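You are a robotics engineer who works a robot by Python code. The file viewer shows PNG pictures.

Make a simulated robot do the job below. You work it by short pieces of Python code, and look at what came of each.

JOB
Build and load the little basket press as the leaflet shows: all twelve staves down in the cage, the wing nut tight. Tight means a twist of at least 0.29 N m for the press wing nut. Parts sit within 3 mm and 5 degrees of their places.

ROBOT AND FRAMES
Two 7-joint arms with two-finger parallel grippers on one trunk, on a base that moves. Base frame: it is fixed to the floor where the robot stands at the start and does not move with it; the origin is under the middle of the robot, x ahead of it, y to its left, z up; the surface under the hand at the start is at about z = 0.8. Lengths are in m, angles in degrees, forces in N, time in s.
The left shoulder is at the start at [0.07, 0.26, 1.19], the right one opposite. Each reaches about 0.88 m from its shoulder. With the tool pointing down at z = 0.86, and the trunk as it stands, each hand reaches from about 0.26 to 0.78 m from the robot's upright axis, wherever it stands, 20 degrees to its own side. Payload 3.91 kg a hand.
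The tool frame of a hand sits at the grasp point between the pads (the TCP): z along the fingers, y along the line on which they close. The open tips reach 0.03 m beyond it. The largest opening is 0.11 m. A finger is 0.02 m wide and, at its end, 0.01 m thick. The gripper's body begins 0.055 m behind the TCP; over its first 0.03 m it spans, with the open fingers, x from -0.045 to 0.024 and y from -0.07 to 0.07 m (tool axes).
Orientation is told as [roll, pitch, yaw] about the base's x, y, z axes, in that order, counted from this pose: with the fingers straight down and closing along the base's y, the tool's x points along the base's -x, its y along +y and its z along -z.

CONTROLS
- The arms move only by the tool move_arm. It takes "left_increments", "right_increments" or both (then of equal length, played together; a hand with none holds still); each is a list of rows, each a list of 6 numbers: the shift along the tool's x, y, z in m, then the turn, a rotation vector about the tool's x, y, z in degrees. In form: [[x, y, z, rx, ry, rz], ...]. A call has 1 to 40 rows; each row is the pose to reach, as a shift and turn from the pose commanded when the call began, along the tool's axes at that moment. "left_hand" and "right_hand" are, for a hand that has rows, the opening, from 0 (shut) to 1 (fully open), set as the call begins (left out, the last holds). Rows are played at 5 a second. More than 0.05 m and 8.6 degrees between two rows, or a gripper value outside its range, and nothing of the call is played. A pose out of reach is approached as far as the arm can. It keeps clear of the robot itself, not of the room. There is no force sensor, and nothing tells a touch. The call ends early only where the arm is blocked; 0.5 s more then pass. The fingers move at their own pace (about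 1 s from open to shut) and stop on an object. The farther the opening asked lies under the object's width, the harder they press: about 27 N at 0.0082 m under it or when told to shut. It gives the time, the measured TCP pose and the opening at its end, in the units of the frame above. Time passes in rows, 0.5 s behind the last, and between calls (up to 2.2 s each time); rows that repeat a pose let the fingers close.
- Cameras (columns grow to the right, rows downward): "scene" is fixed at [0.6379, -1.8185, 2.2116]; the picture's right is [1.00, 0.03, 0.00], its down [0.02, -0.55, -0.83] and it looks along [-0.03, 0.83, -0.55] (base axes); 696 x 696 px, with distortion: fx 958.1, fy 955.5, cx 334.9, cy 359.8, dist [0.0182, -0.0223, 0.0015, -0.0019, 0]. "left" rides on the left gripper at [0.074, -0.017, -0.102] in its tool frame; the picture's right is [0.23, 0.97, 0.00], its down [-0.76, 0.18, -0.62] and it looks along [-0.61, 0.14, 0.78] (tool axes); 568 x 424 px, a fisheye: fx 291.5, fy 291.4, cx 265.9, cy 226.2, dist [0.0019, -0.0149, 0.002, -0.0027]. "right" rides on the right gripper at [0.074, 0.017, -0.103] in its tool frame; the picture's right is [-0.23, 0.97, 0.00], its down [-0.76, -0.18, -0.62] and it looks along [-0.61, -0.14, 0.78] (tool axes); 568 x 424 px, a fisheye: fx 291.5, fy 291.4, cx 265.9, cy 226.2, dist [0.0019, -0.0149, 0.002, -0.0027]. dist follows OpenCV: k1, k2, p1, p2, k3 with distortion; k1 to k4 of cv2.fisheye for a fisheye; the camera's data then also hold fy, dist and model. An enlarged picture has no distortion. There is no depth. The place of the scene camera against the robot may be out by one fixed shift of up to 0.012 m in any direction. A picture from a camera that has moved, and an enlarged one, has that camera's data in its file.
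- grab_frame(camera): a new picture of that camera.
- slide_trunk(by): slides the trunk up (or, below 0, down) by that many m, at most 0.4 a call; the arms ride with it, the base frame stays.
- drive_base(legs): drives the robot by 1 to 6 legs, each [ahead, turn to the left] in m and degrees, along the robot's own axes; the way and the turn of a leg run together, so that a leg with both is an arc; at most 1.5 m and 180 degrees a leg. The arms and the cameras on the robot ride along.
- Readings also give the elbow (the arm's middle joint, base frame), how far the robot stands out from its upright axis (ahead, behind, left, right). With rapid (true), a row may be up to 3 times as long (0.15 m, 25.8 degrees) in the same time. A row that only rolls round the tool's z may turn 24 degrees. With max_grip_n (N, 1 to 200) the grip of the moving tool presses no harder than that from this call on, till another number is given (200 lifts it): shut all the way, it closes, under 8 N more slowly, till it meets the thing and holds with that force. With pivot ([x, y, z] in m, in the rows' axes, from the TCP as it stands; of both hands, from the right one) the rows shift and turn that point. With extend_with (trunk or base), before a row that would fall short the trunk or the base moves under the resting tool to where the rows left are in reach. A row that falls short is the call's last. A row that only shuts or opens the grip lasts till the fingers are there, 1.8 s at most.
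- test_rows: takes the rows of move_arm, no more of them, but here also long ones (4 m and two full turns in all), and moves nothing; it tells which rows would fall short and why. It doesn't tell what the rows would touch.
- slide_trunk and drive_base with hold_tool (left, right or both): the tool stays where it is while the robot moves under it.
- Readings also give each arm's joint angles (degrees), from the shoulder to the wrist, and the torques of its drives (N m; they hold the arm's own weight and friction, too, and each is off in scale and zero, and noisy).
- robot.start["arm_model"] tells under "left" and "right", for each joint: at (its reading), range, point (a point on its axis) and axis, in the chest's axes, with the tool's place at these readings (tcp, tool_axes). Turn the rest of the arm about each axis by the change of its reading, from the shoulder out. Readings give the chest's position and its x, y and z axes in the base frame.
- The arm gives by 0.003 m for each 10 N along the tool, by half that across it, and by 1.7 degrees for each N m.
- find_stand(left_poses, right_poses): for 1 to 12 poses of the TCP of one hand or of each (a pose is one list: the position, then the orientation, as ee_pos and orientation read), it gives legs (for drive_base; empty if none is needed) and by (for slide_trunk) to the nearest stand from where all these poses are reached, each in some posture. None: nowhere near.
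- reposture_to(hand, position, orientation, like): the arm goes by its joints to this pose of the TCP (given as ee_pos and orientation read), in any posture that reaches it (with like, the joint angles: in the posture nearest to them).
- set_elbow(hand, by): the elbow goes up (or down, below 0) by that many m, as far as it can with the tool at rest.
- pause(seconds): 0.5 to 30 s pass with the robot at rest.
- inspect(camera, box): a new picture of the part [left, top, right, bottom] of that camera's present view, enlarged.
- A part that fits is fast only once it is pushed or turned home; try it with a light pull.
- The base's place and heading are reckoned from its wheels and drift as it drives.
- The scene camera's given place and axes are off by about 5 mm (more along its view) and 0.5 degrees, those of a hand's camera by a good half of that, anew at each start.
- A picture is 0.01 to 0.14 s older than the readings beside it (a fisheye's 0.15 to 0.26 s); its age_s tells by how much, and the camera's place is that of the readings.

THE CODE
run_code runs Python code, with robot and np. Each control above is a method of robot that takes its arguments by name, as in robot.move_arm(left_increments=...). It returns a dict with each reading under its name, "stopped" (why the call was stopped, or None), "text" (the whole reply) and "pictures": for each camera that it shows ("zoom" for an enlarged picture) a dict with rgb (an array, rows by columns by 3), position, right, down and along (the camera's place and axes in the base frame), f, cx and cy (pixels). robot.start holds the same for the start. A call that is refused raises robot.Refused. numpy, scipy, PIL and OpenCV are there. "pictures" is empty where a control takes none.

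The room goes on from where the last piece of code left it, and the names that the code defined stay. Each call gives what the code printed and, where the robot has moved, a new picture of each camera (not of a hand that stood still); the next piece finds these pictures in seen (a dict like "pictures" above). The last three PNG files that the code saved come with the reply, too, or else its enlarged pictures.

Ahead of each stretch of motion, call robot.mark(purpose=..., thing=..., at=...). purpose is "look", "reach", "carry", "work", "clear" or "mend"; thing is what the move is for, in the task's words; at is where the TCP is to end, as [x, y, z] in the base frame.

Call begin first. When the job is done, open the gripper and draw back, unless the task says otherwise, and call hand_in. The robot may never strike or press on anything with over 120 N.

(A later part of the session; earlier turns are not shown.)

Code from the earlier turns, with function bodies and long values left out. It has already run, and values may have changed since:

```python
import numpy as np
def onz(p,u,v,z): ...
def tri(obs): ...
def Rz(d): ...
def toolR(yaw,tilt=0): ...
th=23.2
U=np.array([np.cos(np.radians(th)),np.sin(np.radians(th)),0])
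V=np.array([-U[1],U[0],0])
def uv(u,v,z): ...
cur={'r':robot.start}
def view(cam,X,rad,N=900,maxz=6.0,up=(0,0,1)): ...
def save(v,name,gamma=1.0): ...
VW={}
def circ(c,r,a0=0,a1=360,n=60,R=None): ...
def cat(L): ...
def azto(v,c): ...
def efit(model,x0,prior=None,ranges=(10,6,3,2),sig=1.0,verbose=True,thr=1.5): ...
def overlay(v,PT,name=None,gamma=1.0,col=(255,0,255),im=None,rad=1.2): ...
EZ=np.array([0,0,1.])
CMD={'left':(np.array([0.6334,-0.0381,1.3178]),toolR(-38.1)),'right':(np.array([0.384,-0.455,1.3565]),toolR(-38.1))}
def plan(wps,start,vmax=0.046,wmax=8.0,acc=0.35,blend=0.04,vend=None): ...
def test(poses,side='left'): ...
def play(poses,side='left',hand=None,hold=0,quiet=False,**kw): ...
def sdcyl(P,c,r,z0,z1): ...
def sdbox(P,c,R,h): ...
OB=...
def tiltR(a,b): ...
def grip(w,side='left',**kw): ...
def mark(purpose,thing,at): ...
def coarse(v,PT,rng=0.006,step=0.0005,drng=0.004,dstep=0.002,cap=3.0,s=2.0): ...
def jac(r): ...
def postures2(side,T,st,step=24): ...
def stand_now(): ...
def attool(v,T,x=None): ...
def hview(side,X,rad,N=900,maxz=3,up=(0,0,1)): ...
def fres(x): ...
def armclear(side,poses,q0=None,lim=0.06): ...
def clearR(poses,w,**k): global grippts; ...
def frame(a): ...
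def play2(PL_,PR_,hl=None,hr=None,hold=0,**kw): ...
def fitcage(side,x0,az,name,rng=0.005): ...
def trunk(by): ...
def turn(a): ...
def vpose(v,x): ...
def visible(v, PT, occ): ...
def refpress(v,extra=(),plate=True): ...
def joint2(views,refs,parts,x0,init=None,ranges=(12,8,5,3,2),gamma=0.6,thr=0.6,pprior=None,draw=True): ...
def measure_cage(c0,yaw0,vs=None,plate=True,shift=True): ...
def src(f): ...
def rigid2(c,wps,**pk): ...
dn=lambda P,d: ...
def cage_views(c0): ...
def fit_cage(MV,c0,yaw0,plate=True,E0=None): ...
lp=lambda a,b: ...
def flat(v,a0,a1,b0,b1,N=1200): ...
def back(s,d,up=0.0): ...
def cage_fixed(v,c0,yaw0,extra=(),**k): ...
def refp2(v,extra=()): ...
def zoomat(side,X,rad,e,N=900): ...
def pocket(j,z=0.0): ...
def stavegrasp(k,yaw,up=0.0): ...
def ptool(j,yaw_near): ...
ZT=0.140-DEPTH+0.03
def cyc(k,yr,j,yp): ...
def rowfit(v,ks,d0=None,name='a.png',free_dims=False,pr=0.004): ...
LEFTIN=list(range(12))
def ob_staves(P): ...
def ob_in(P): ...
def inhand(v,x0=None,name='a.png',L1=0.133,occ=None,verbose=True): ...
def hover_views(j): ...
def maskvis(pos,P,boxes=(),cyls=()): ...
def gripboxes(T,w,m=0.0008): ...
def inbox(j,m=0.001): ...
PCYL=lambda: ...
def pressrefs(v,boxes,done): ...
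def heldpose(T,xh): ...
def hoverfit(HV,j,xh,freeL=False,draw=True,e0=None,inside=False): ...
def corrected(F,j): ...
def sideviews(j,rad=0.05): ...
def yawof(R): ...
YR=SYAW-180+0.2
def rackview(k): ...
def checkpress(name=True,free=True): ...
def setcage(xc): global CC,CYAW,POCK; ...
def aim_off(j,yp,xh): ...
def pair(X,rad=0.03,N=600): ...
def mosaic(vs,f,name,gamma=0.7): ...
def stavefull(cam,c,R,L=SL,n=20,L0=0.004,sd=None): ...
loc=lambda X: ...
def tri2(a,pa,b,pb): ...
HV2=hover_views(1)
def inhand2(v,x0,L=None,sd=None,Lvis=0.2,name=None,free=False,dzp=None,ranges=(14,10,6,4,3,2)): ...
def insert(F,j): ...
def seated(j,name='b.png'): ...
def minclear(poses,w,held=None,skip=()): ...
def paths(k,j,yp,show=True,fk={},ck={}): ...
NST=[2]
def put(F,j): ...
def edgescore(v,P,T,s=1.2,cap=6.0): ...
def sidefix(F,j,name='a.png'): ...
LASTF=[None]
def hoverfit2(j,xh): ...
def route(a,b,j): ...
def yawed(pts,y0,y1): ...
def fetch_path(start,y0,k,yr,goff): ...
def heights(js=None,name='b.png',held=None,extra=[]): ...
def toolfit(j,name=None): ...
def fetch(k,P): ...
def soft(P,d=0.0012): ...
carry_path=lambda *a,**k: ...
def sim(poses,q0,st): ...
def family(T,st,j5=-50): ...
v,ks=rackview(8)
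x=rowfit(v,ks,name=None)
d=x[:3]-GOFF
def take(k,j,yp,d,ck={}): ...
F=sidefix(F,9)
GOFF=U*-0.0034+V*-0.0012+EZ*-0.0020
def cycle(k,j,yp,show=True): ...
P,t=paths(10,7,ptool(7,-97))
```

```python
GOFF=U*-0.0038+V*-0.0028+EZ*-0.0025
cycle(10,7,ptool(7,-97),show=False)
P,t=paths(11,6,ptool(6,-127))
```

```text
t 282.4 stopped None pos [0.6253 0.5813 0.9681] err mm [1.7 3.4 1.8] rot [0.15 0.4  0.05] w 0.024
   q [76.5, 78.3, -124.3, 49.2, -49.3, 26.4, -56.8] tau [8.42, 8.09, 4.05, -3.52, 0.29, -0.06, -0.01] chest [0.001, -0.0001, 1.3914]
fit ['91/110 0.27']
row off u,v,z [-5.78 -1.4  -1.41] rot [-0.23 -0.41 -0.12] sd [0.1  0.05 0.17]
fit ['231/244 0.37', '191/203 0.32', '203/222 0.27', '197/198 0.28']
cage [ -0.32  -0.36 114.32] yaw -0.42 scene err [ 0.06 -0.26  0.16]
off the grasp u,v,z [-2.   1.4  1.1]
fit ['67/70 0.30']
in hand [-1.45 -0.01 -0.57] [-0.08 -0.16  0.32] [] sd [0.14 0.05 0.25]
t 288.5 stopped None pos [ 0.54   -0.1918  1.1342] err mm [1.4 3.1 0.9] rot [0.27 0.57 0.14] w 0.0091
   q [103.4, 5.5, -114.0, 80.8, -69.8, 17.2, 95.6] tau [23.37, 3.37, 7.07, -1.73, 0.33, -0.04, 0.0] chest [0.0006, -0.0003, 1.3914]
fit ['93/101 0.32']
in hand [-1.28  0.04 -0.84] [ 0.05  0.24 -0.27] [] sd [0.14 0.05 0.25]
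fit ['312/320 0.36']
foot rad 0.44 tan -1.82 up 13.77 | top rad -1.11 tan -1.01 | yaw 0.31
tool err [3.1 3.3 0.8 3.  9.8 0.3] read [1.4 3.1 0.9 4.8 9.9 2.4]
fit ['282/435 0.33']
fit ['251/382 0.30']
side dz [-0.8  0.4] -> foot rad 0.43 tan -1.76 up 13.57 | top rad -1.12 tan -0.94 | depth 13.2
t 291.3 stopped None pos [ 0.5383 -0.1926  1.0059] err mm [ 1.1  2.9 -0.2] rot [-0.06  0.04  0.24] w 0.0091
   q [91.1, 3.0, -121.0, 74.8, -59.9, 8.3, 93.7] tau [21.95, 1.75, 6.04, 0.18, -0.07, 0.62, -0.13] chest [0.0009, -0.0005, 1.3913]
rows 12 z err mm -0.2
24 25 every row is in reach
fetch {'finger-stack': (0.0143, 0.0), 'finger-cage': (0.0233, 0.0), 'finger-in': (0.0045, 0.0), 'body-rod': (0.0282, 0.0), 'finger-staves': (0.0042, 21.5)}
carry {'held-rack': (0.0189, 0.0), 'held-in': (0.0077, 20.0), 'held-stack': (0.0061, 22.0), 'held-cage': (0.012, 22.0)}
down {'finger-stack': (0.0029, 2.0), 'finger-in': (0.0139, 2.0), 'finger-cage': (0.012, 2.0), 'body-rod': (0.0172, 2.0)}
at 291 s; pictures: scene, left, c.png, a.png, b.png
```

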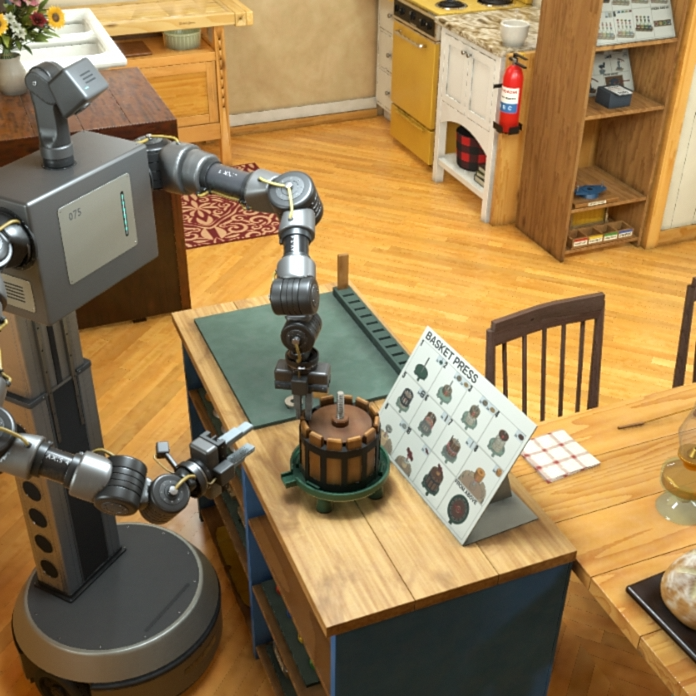

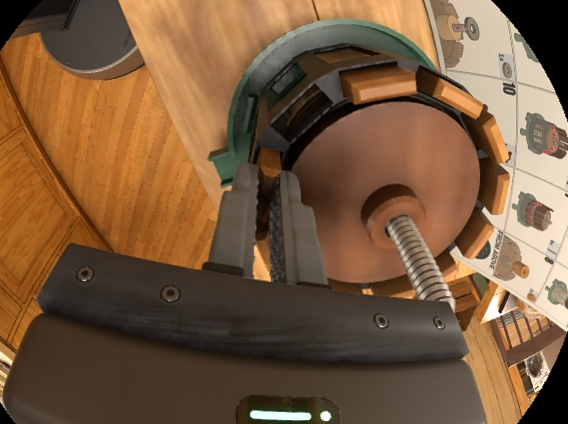

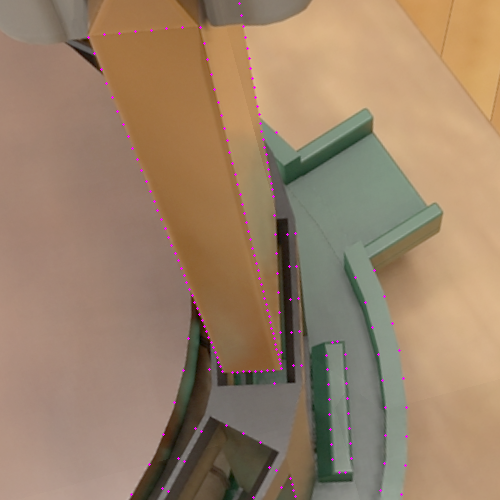

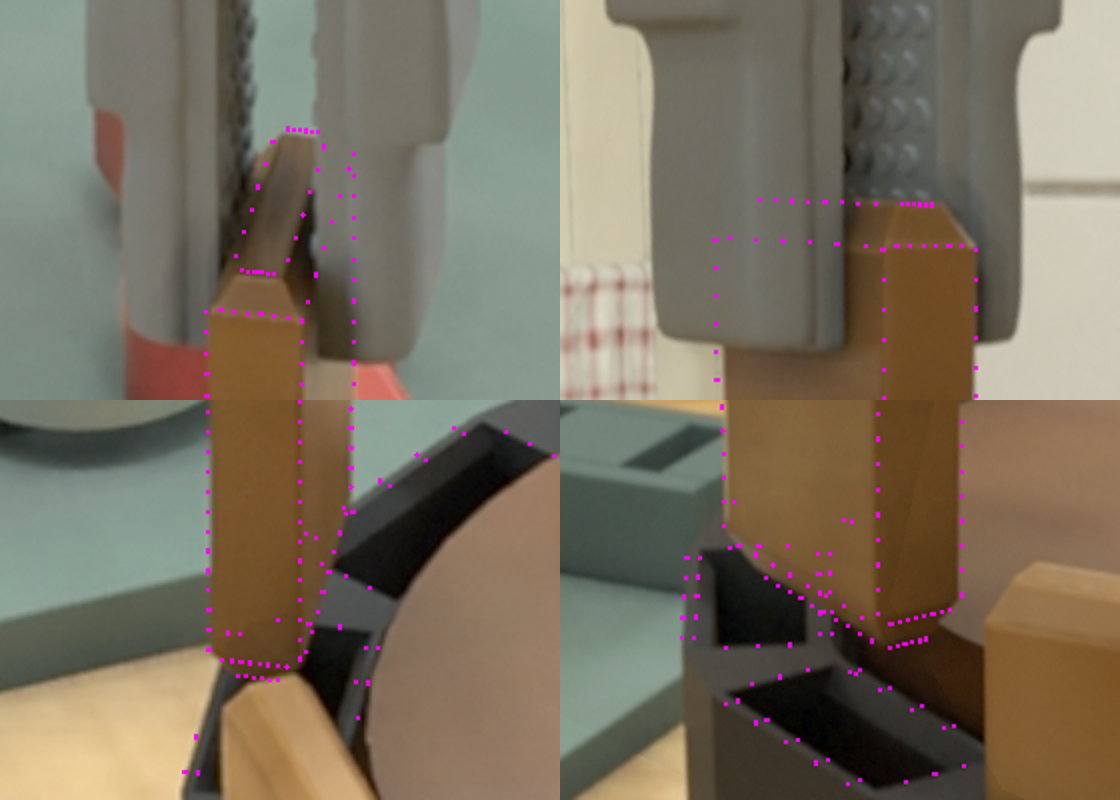

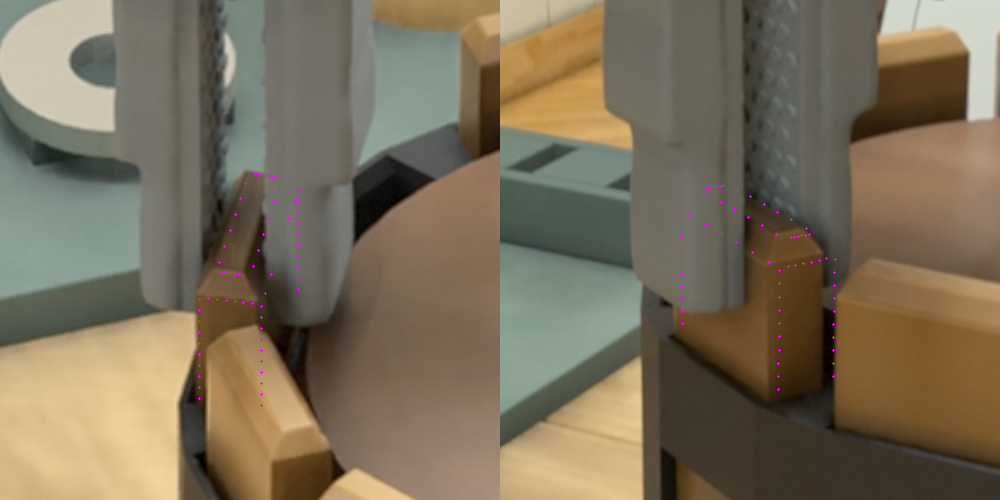

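```python
GOFF=U*-0.0050+V*-0.0020+EZ*-0.0022
TOFF=np.array([0.0022,0.003,0.0003])
cycle(11,6,ptool(6,-127),show=False)
```

```text
t 297.3 stopped None pos [0.606  0.6198 0.9686] err mm [0.5 3.2 2. ] rot [ 0.14  0.17 -0.05] w 0.0238
   q [72.5, 79.7, -125.3, 44.9, -45.7, 31.5, -59.3] tau [7.81, 10.64, 3.49, -4.03, 0.28, -0.06, 0.0] chest [0.0009, -0.0003, 1.3934]
fit ['52/55 0.23']
row off u,v,z [-4.54 -2.25 -6.81] rot [-0.24 -0.12  0.01] sd [0.24 0.18 0.53]
fit ['228/244 0.37', '181/191 0.30', '192/212 0.26', '164/165 0.31']
cage [ -0.45  -0.23 114.3 ] yaw -0.54 scene err [ 0.06 -0.25  0.16]
off the grasp u,v,z [ 0.5 -0.3 -4.6]
corrected
fit ['69/73 0.28']
in hand [-0.02  0.09 -2.11] [-0.47 -0.29  0.15] [] sd [0.13 0.04 0.21]
t 303.9 stopped None pos [ 0.5543 -0.1565  1.1319] err mm [1.5 1.4 1.2] rot [ 0.36  0.48 -0.15] w 0.0088
   q [103.9, 11.3, -114.0, 86.3, -69.9, 15.4, 64.5] tau [23.95, 1.95, 7.07, -1.68, 0.12, 0.01, -0.02] chest [0.0005, 0.0008, 1.3886]
fit ['100/102 0.22']
in hand [ 0.32 -0.04 -2.63] [-0.27  0.05 -0.06] [] sd [0.12 0.04 0.2 ]
fit ['302/312 0.43']
foot rad 2.25 tan -1.80 up 12.40 | top rad 1.58 tan -2.20 | yaw -0.06
tool err [ 2.8  4.1  0.2  2.8  9.7 -4.3] read [ 1.5  1.4  1.2  6.4  8.3 -2.6]
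fit ['252/429 0.32']
fit ['216/375 0.30']
side dz [-0.6  0.4] -> foot rad 2.24 tan -1.77 up 12.30 | top rad 1.58 tan -2.17 | depth 14.2
t 306.5 stopped None pos [ 0.5529 -0.1576  1.004 ] err mm [ 0.2  2.9 -1.1] rot [ 0.48  0.23 -0.11] w 0.0088
   q [90.6, 8.1, -119.9, 78.0, -61.2, 6.3, 61.3] tau [23.33, 0.83, 6.9, -0.36, 0.37, 0.42, -0.06] chest [0.0019, 0.0001, 1.3924]
rows 11 z err mm -1.1
at 306 s; pictures: scene, left, c.png, a.png, b.png
```

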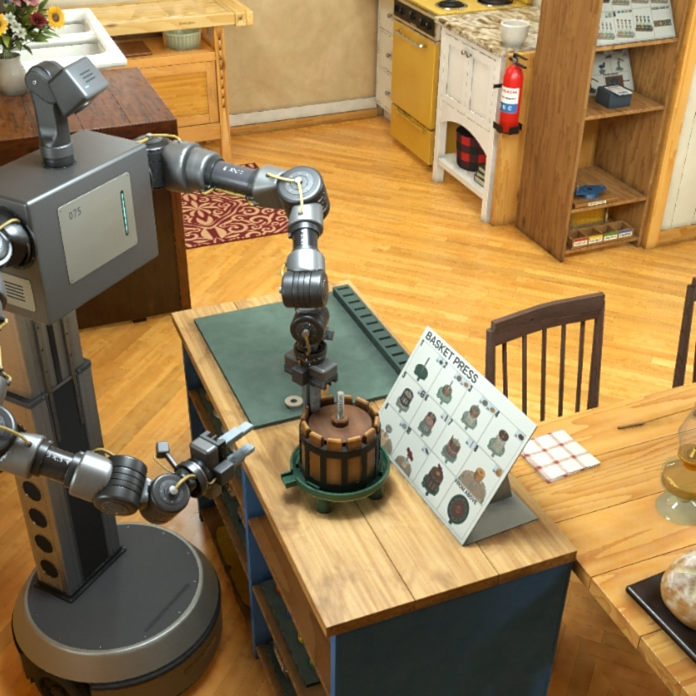

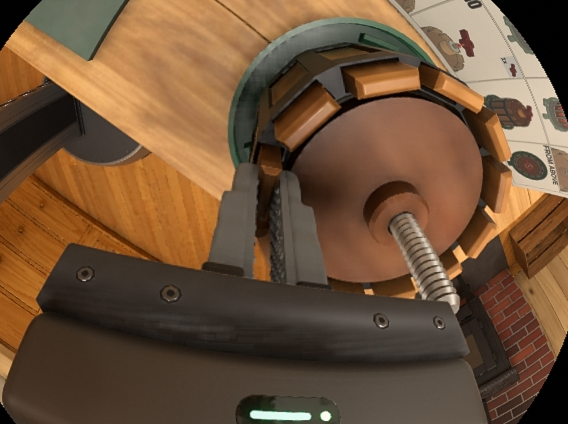

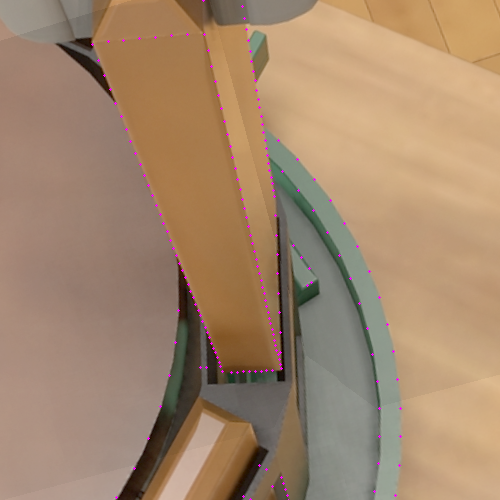

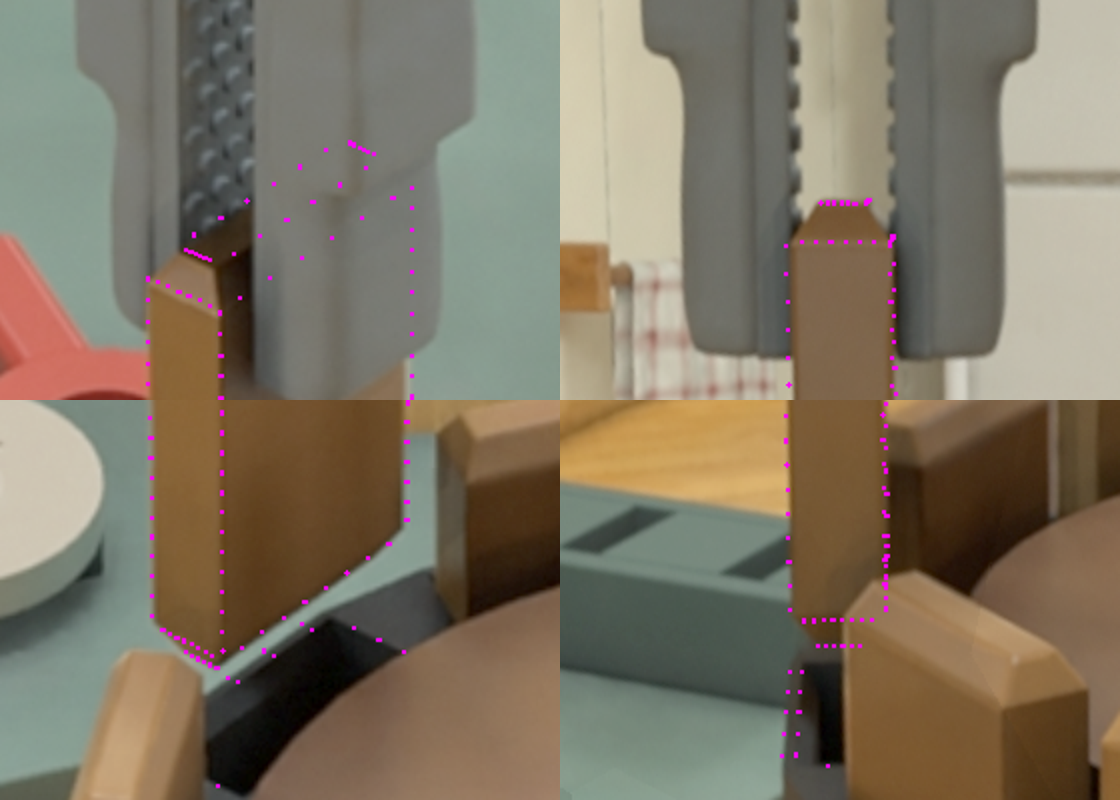

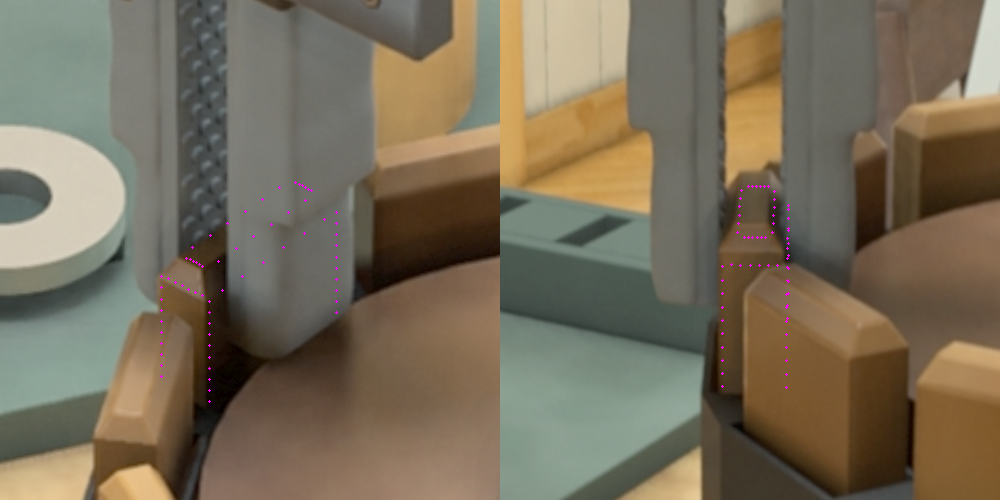

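```python
for k,n in (('l5_small','a'),('r24_small','b')):
    v=VW[k]; print(k,v['position'],v['rgb'].shape,'cmd' in v); save(v,n+'.png',0.8)
print(VW['s_bags']['rgb'].shape, VW['s27']['rgb'].shape)
v=view('scene',[0.52,0.14,0.83],0.11,N=1000); save(v,'c.png',0.8)
```

```text
l5_small [0.5636 0.3233 0.9717] (1000, 1000, 3) True
r24_small [0.5006 0.1393 1.2318] (900, 900, 3) True
(900, 900, 3) (1200, 1200, 3)
at 306 s; pictures: a.png, b.png, c.png
```

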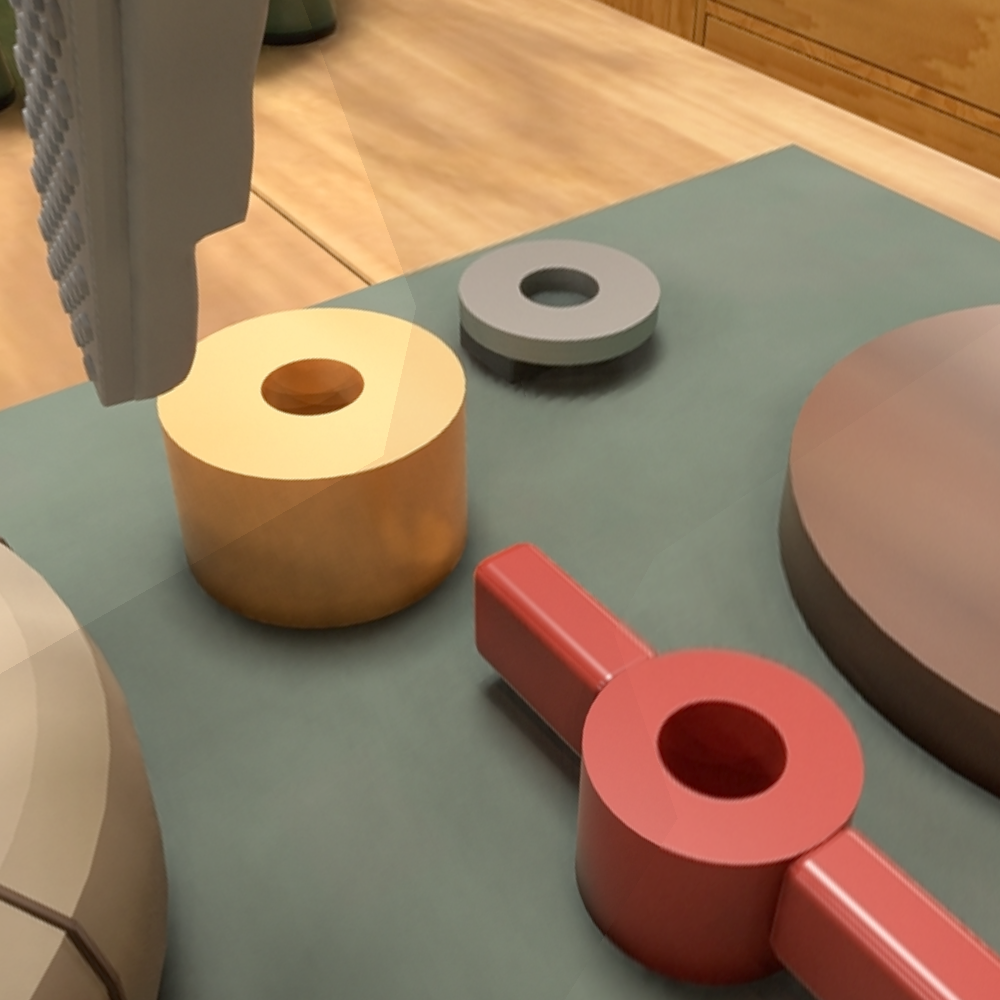

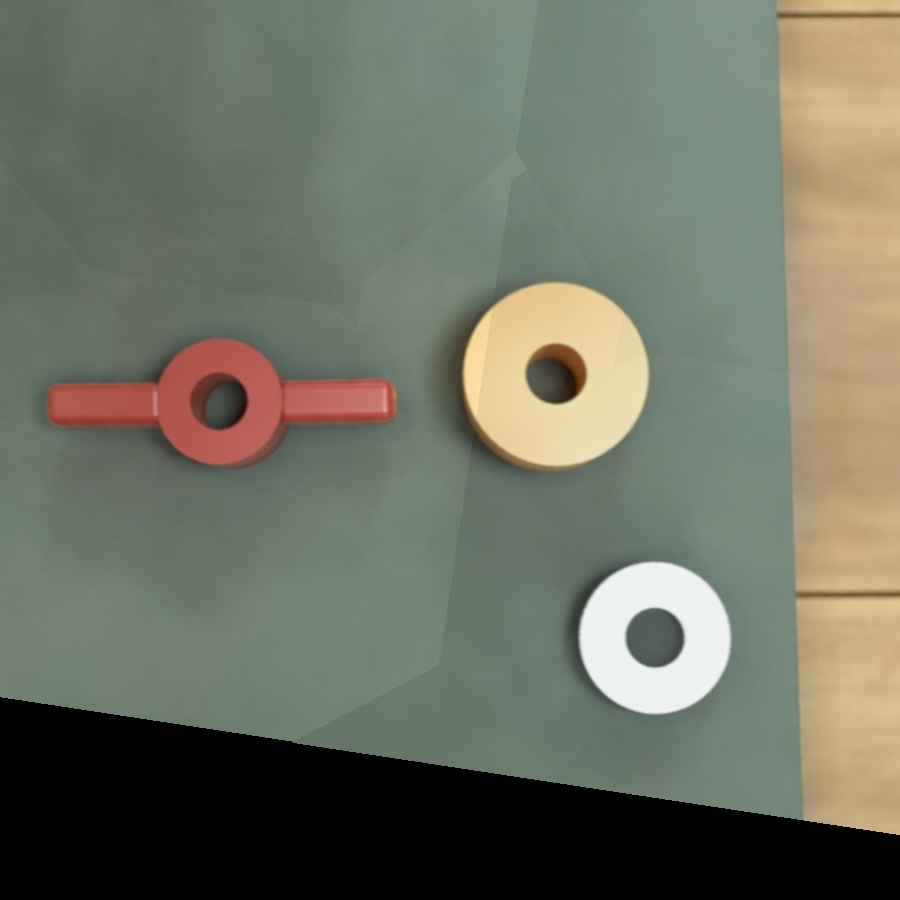

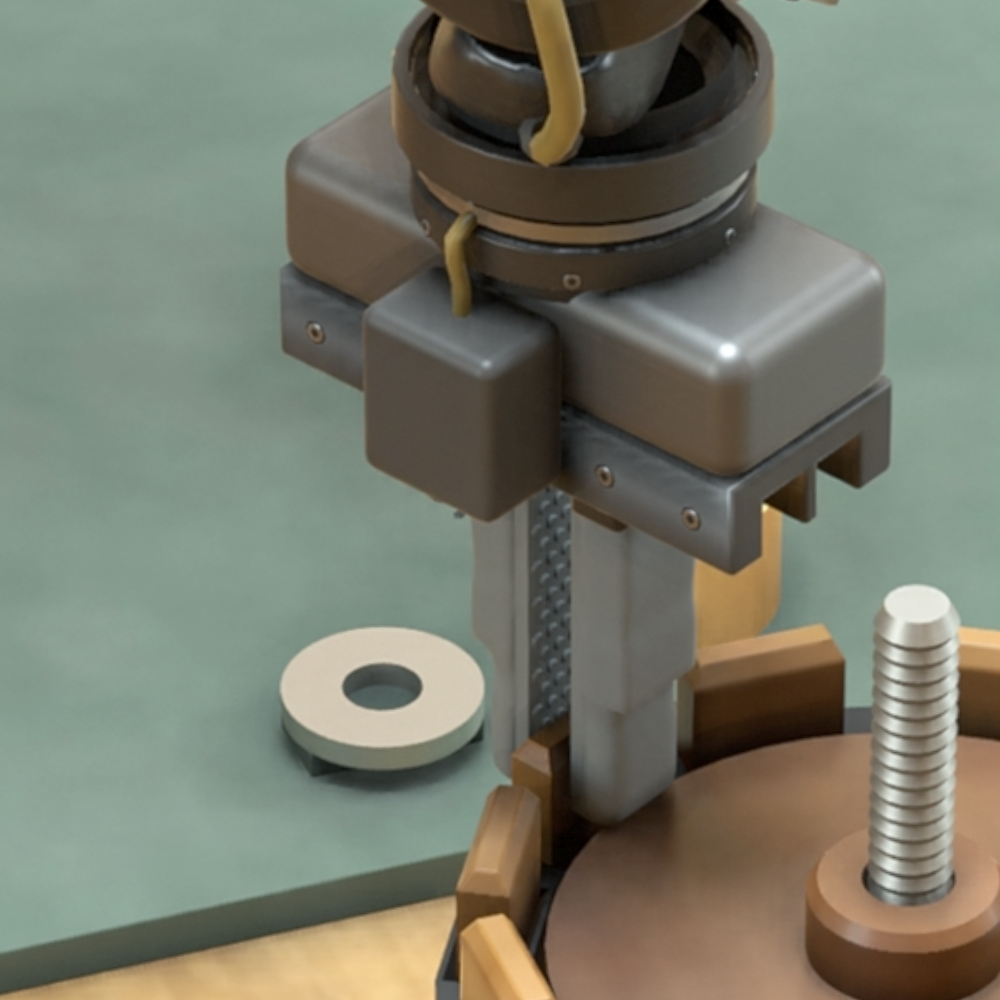

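```python
def ringmodel(v,c,ro,ri,h,R=None,az=None,n=40,bottom=True):
    ax=EZ if R is None else R[:,2]; c=np.array(c); az=azto(v,c) if az is None else az
    L=[circ(c,ro,n=n,R=R),circ(c,ri,n=n//2,R=R)]
    if bottom: L.append(circ(c-ax*h,ro,az-65,az+65,n//3,R))
    return cat(L)
vS,vL,vR=HV2[0],VW['l5_small'],VW['r24_small']
X0=[tri([(vS,411,322),(vL,312,386),(vR,556,373)]),tri([(vS,206,485),(vL,559,286),(vR,655,637)]),tri([(vS,277,175),(vL,722,748),(vR,219,401)])]
for X in X0: print(X)
vs3=[vS,vL,vR]; AZ=[[azto(v,X[0]) for X in X0] for v in vs3]
def small(i):
    v=vs3[i]
    return lambda x:cat([ringmodel(v,x[0:3],*x[9:12],az=AZ[i][0],bottom=i<2),ringmodel(v,x[3:6],*x[12:15],az=AZ[i][1],bottom=i<2),ringmodel(v,x[6:9],*x[15:18],az=AZ[i][2],bottom=i<2)])
x0=np.r_[X0[0][0],X0[1][0],X0[2][0],0.026,0.0087,0.033,0.022,0.0087,0.006,0.0175,0.008,0.026]
init=[np.zeros(6)]+[np.r_[-coarse(v,small(i)(x0),rng=0.004,drng=0.002),0,0,0] for i,v in list(enumerate(vs3))[1:]]
xs,sd,E=joint2(vs3,[None]*3,[small(i) for i in range(3)],x0,init,ranges=(12,8,5,3,2))
print(xs[:9].reshape(3,3),xs[9:].reshape(3,3)*1000,E*1000)
```

```text
(array([0.5563, 0.1311, 0.8437]), [np.float64(0.0009231909883409953), np.float64(0.0008302860282366917), np.float64(0.0010181735325262725)])
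(array([0.4987, 0.0751, 0.8246]), [np.float64(0.0007841813026928835), np.float64(0.0009207670423943879), np.float64(0.0009605418378017495)])
(array([0.5126, 0.2166, 0.8378]), [np.float64(0.0010040611583316903), np.float64(0.0011538287033984523), np.float64(0.0014747525835481817)])
fit ['217/219 0.11', '212/219 0.19', '180/180 0.21']
[[0.5564 0.1317 0.8443]
 [0.4986 0.0751 0.8253]
 [0.5127 0.2173 0.8384]] [[25.9767  8.5966 31.8033]
 [21.9929  8.5711  5.9792]
 [17.9835  8.2036 25.7371]] [[-0.0077 -0.0008 -0.0005 -0.0043  0.0051  0.0045]
 [ 0.5617 -0.3545 -0.1443 -7.482   4.3826 -2.0486]
 [ 2.6333  0.6945  0.3288  3.7284  3.2415 -2.0027]]
at 306 s; pictures: a.png, b.png, c.png
```

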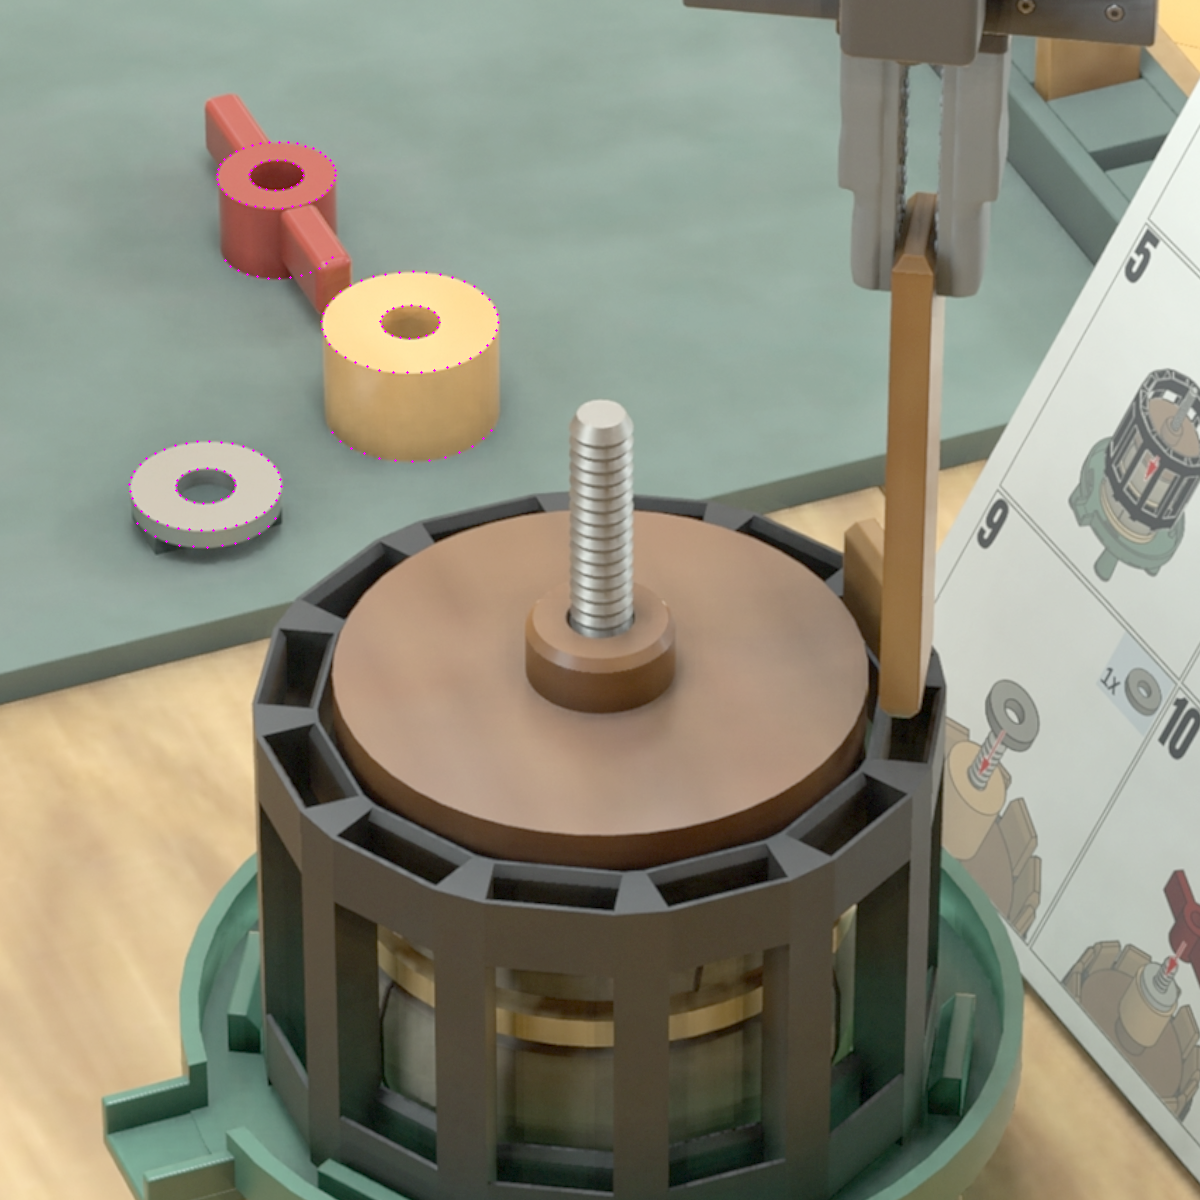

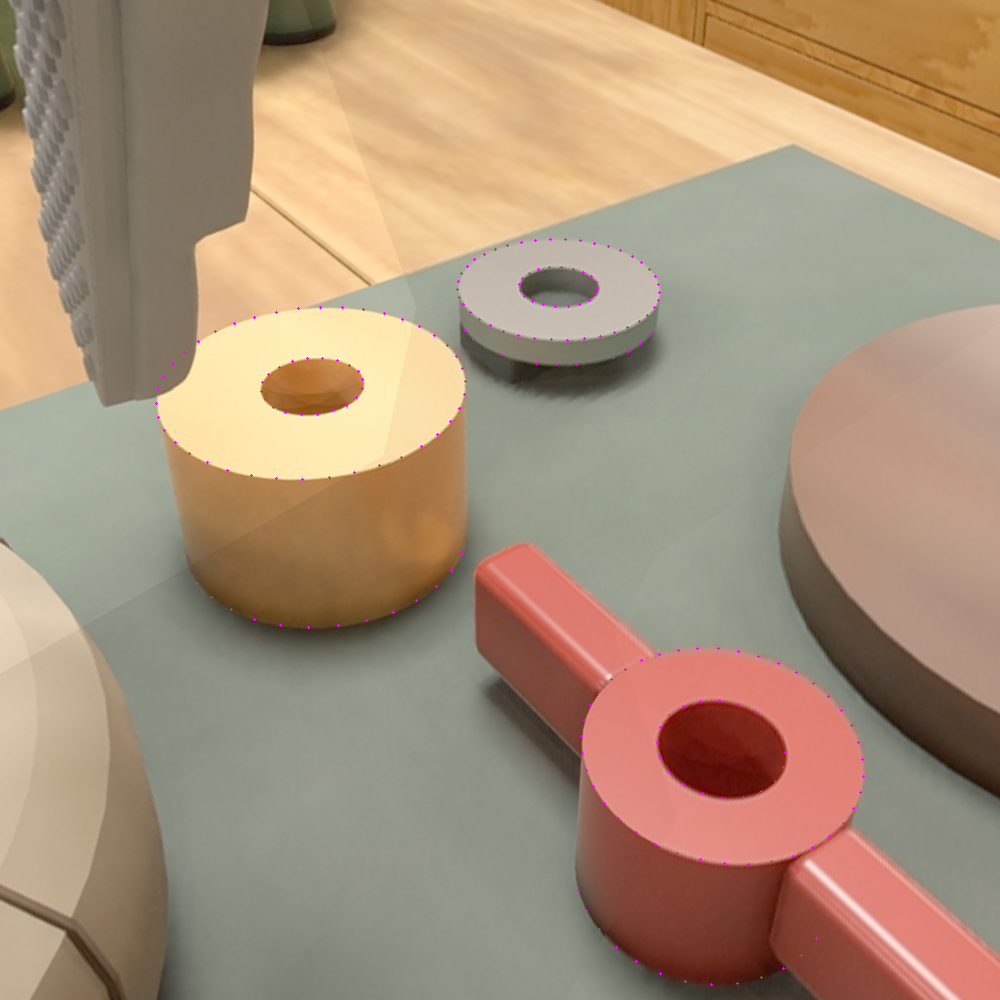

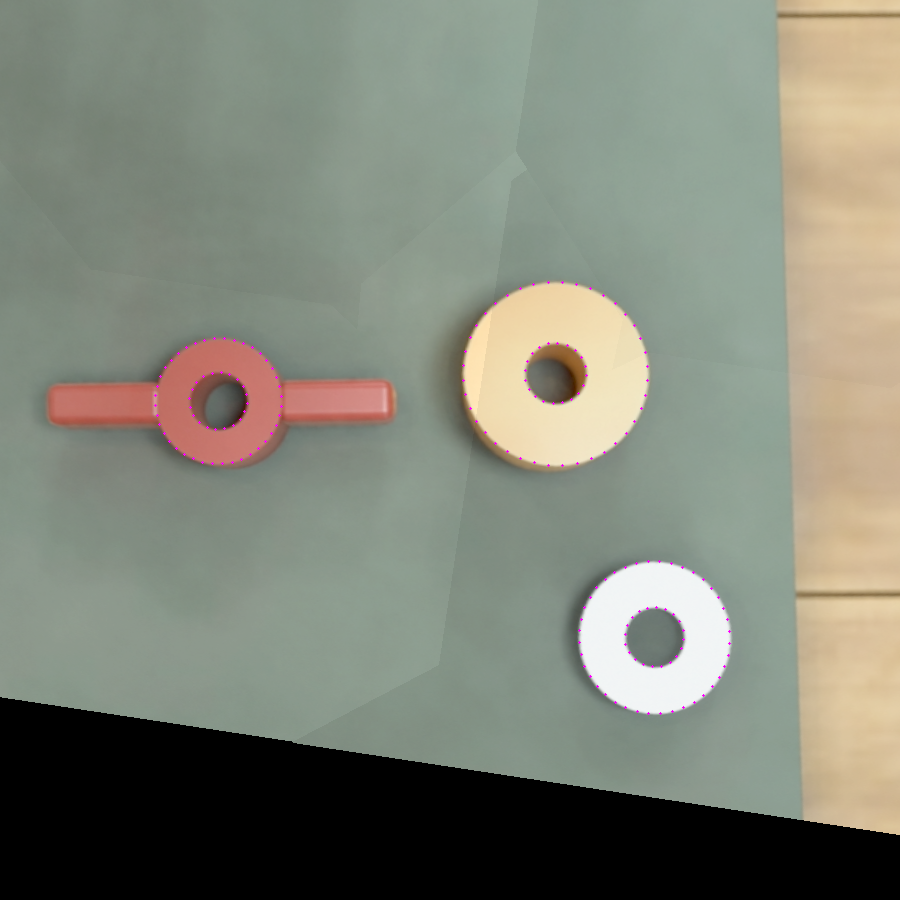

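```python
BLK,WSH,NUT=xs[0:3].copy(),xs[3:6].copy(),xs[6:9].copy()
BD,WD,ND=(0.026,0.0086,0.032),(0.022,0.0086,0.006),(0.018,0.0082,0.026)
wr=vpose(vR,E[2]); a=np.ravel(onz(wr,50,404,NUT[2]-0.001)); b=np.ravel(onz(wr,396,401,NUT[2]-0.001)); NYAW=np.degrees(np.arctan2(*(a-b)[[1,0]])); print(NYAW,np.linalg.norm(a-b),np.linalg.norm(np.ravel(onz(wr,100,383,NUT[2]-0.002))-np.ravel(onz(wr,100,425,NUT[2]-0.002))))
wl=vpose(vL,E[1]); 
for k in ('staves','block','nut','washer'): OB.pop(k,None)
OB['block']=lambda P:sdcyl(P,BLK,0.026,0.8,BLK[2]); OB['washer']=lambda P:sdcyl(P,WSH,0.022,0.8,WSH[2])
OB['nut']=lambda P:np.minimum(sdcyl(P,NUT,0.018,0.8,NUT[2]),sdbox(P,NUT-EZ*0.008,Rz(NYAW),np.array([0.05,0.006,0.008])))
OB['mat']=lambda P:sdbox(P,uv(0.6,0.1,0.806),Rz(th),np.array([0.25,0.28,0.0065]))
COFF=np.array([0.0015,0.003,0.0005])
YB=-105
p,R=CMD['left']; gB=(BLK+EZ*(0.03-0.02)-COFF,toolR(YB))
P=plan([(p+EZ*0.02,R,0.02),(p+EZ*0.05,R),(np.array([0.555,0.03,1.02]),toolR(-113)),(gB[0]+EZ*0.08,gB[1]),(gB[0]+EZ*0.028,gB[1]),gB+(0.012,)],CMD['left'],blend=[0.003,0.014,0.08,0.025,0.003,0])
P=soft(P); print(len(P),test(P)); print(minclear(P,0.075)); armclear('left',P,lim=0.1)
```

```text
113.20838961670891 0.09903254881534823 0.012102666223672221
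15 every row is in reach
{'finger-rod': (0.0171, 0.0), 'finger-stack': (0.011, 0.0), 'finger-cage': (0.0225, 0.0), 'body-rod': (0.025, 0.0), 'finger-in': (0.0217, 3.0), 'finger-block': (0.0109, 14.0), 'finger-nut': (0.0217, 14.0), 'finger-table': (0.0138, 14.0), 'finger-mat': (0.0113, 14.0)}
arm: {} [  74.   43. -126.   92.  -43.  -13.   59.] elbow [0.537 0.287 1.293]
at 306 s; pictures: scene
```

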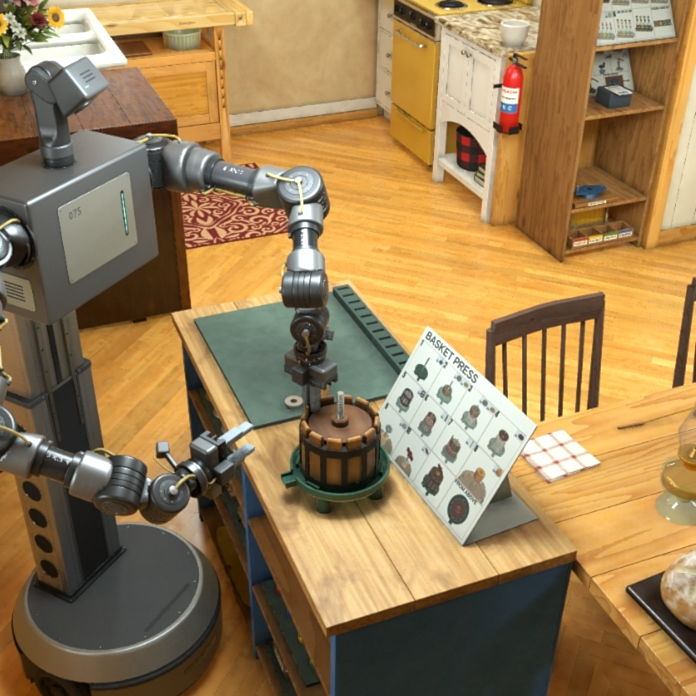

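```python
mark('clear','stave 12',CMD['left'][0]+EZ*0.05)
r=grip(0.22,quiet=True); assert r['left_width']>0.02
mark('reach','block',gB[0]); play(P,'left',hand=0.66)
def ringfit(D,c0,name='a.png',rad=0.055,tilt=True,zp=0.002):
    """pose of a ring-shaped part in the commanded tool frame, from the left camera"""
    p,R=CMD['left']; v=hview('left',c0,rad,N=1000,maxz=4,up=tuple(-R[:,0])); az=azto(v,c0); GB=gripboxes((p,R),cur['r']['left_width'],0.0012)
    k=maskvis(v['position'],ringmodel(v,c0,*D,az=az,n=90)[0],GB)
    mdl=lambda x:tuple(a[k] for a in ringmodel(v,x[:3],*D,R=tiltR(x[3],x[4]),az=az,n=90))
    d=coarse(v,mdl(np.r_[c0,0,0]),rng=0.006,drng=0.002); k=maskvis(v['position'],ringmodel(v,c0+d,*D,az=az,n=90)[0],GB)
    x,sd=efit(lambda x:[(v,mdl(x))],np.r_[c0+d,0,0],prior=lambda x:np.r_[(x[2]-c0[2])/zp,x[3:]/(0.02 if tilt else 0.004)],ranges=(12,8,5,3,2),thr=0.6)
    if name: overlay(v,mdl(x),name,0.7)
    ct=R.T@(x[:3]-p); at=R.T@tiltR(x[3],x[4])[:,2]
    print('in tool',np.round(ct*1000,2),'axis',np.round(np.degrees(at[:2]),2),'sd',np.round(sd[:3]*1000,2)); return ct,at,x
ct,at,x=ringfit(BD,BLK-COFF,tilt=False); print('world-cmd',(BLK-x[:3])*1000)
xc,_,_=checkpress(name=False); setcage(xc); H=heights()
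```

```text
t 310.4 stopped None pos [0.5553 0.1312 0.8561] err mm [0.4 2.5 2.3] rot [0.15 0.17 0.  ] w 0.0727
   q [72.7, 44.9, -122.9, 92.3, -45.4, -13.6, 57.8] tau [17.06, 4.67, 5.43, 1.55, 0.26, -0.03, -0.05] chest [0.0007, 0.0006, 1.3887]
fit ['144/165 0.22']
in tool [-1.42 -0.86 12.52] axis [-0.02 -0.53] sd [0.02 0.03 0.05]
world-cmd [2.7032 4.1488 3.0197]
fit ['229/244 0.36', '174/182 0.31', '193/212 0.29', '164/164 0.32']
cage [ -0.45  -0.28 114.34] yaw -0.54 scene err [ 0.06 -0.26  0.16]
fit ['311/426 0.43']
fit ['268/376 0.39']
tops above the seated height (scene, right): {2: [-0.2, -0.6], 1: [-0.6, -0.2], 0: [-0.4, -0.8], 3: [0.2, -1.0], 4: [-1.2, -0.8], 5: [-0.8, -0.4], 11: [-0.2, -0.4], 10: [-0.8, -0.6], 9: [-1.0, -0.4], 8: [0.0, -0.4], 7: [0.0, -0.4], 6: [0.0, -0.4]}
at 310 s; pictures: scene, left, a.png, b.png
```

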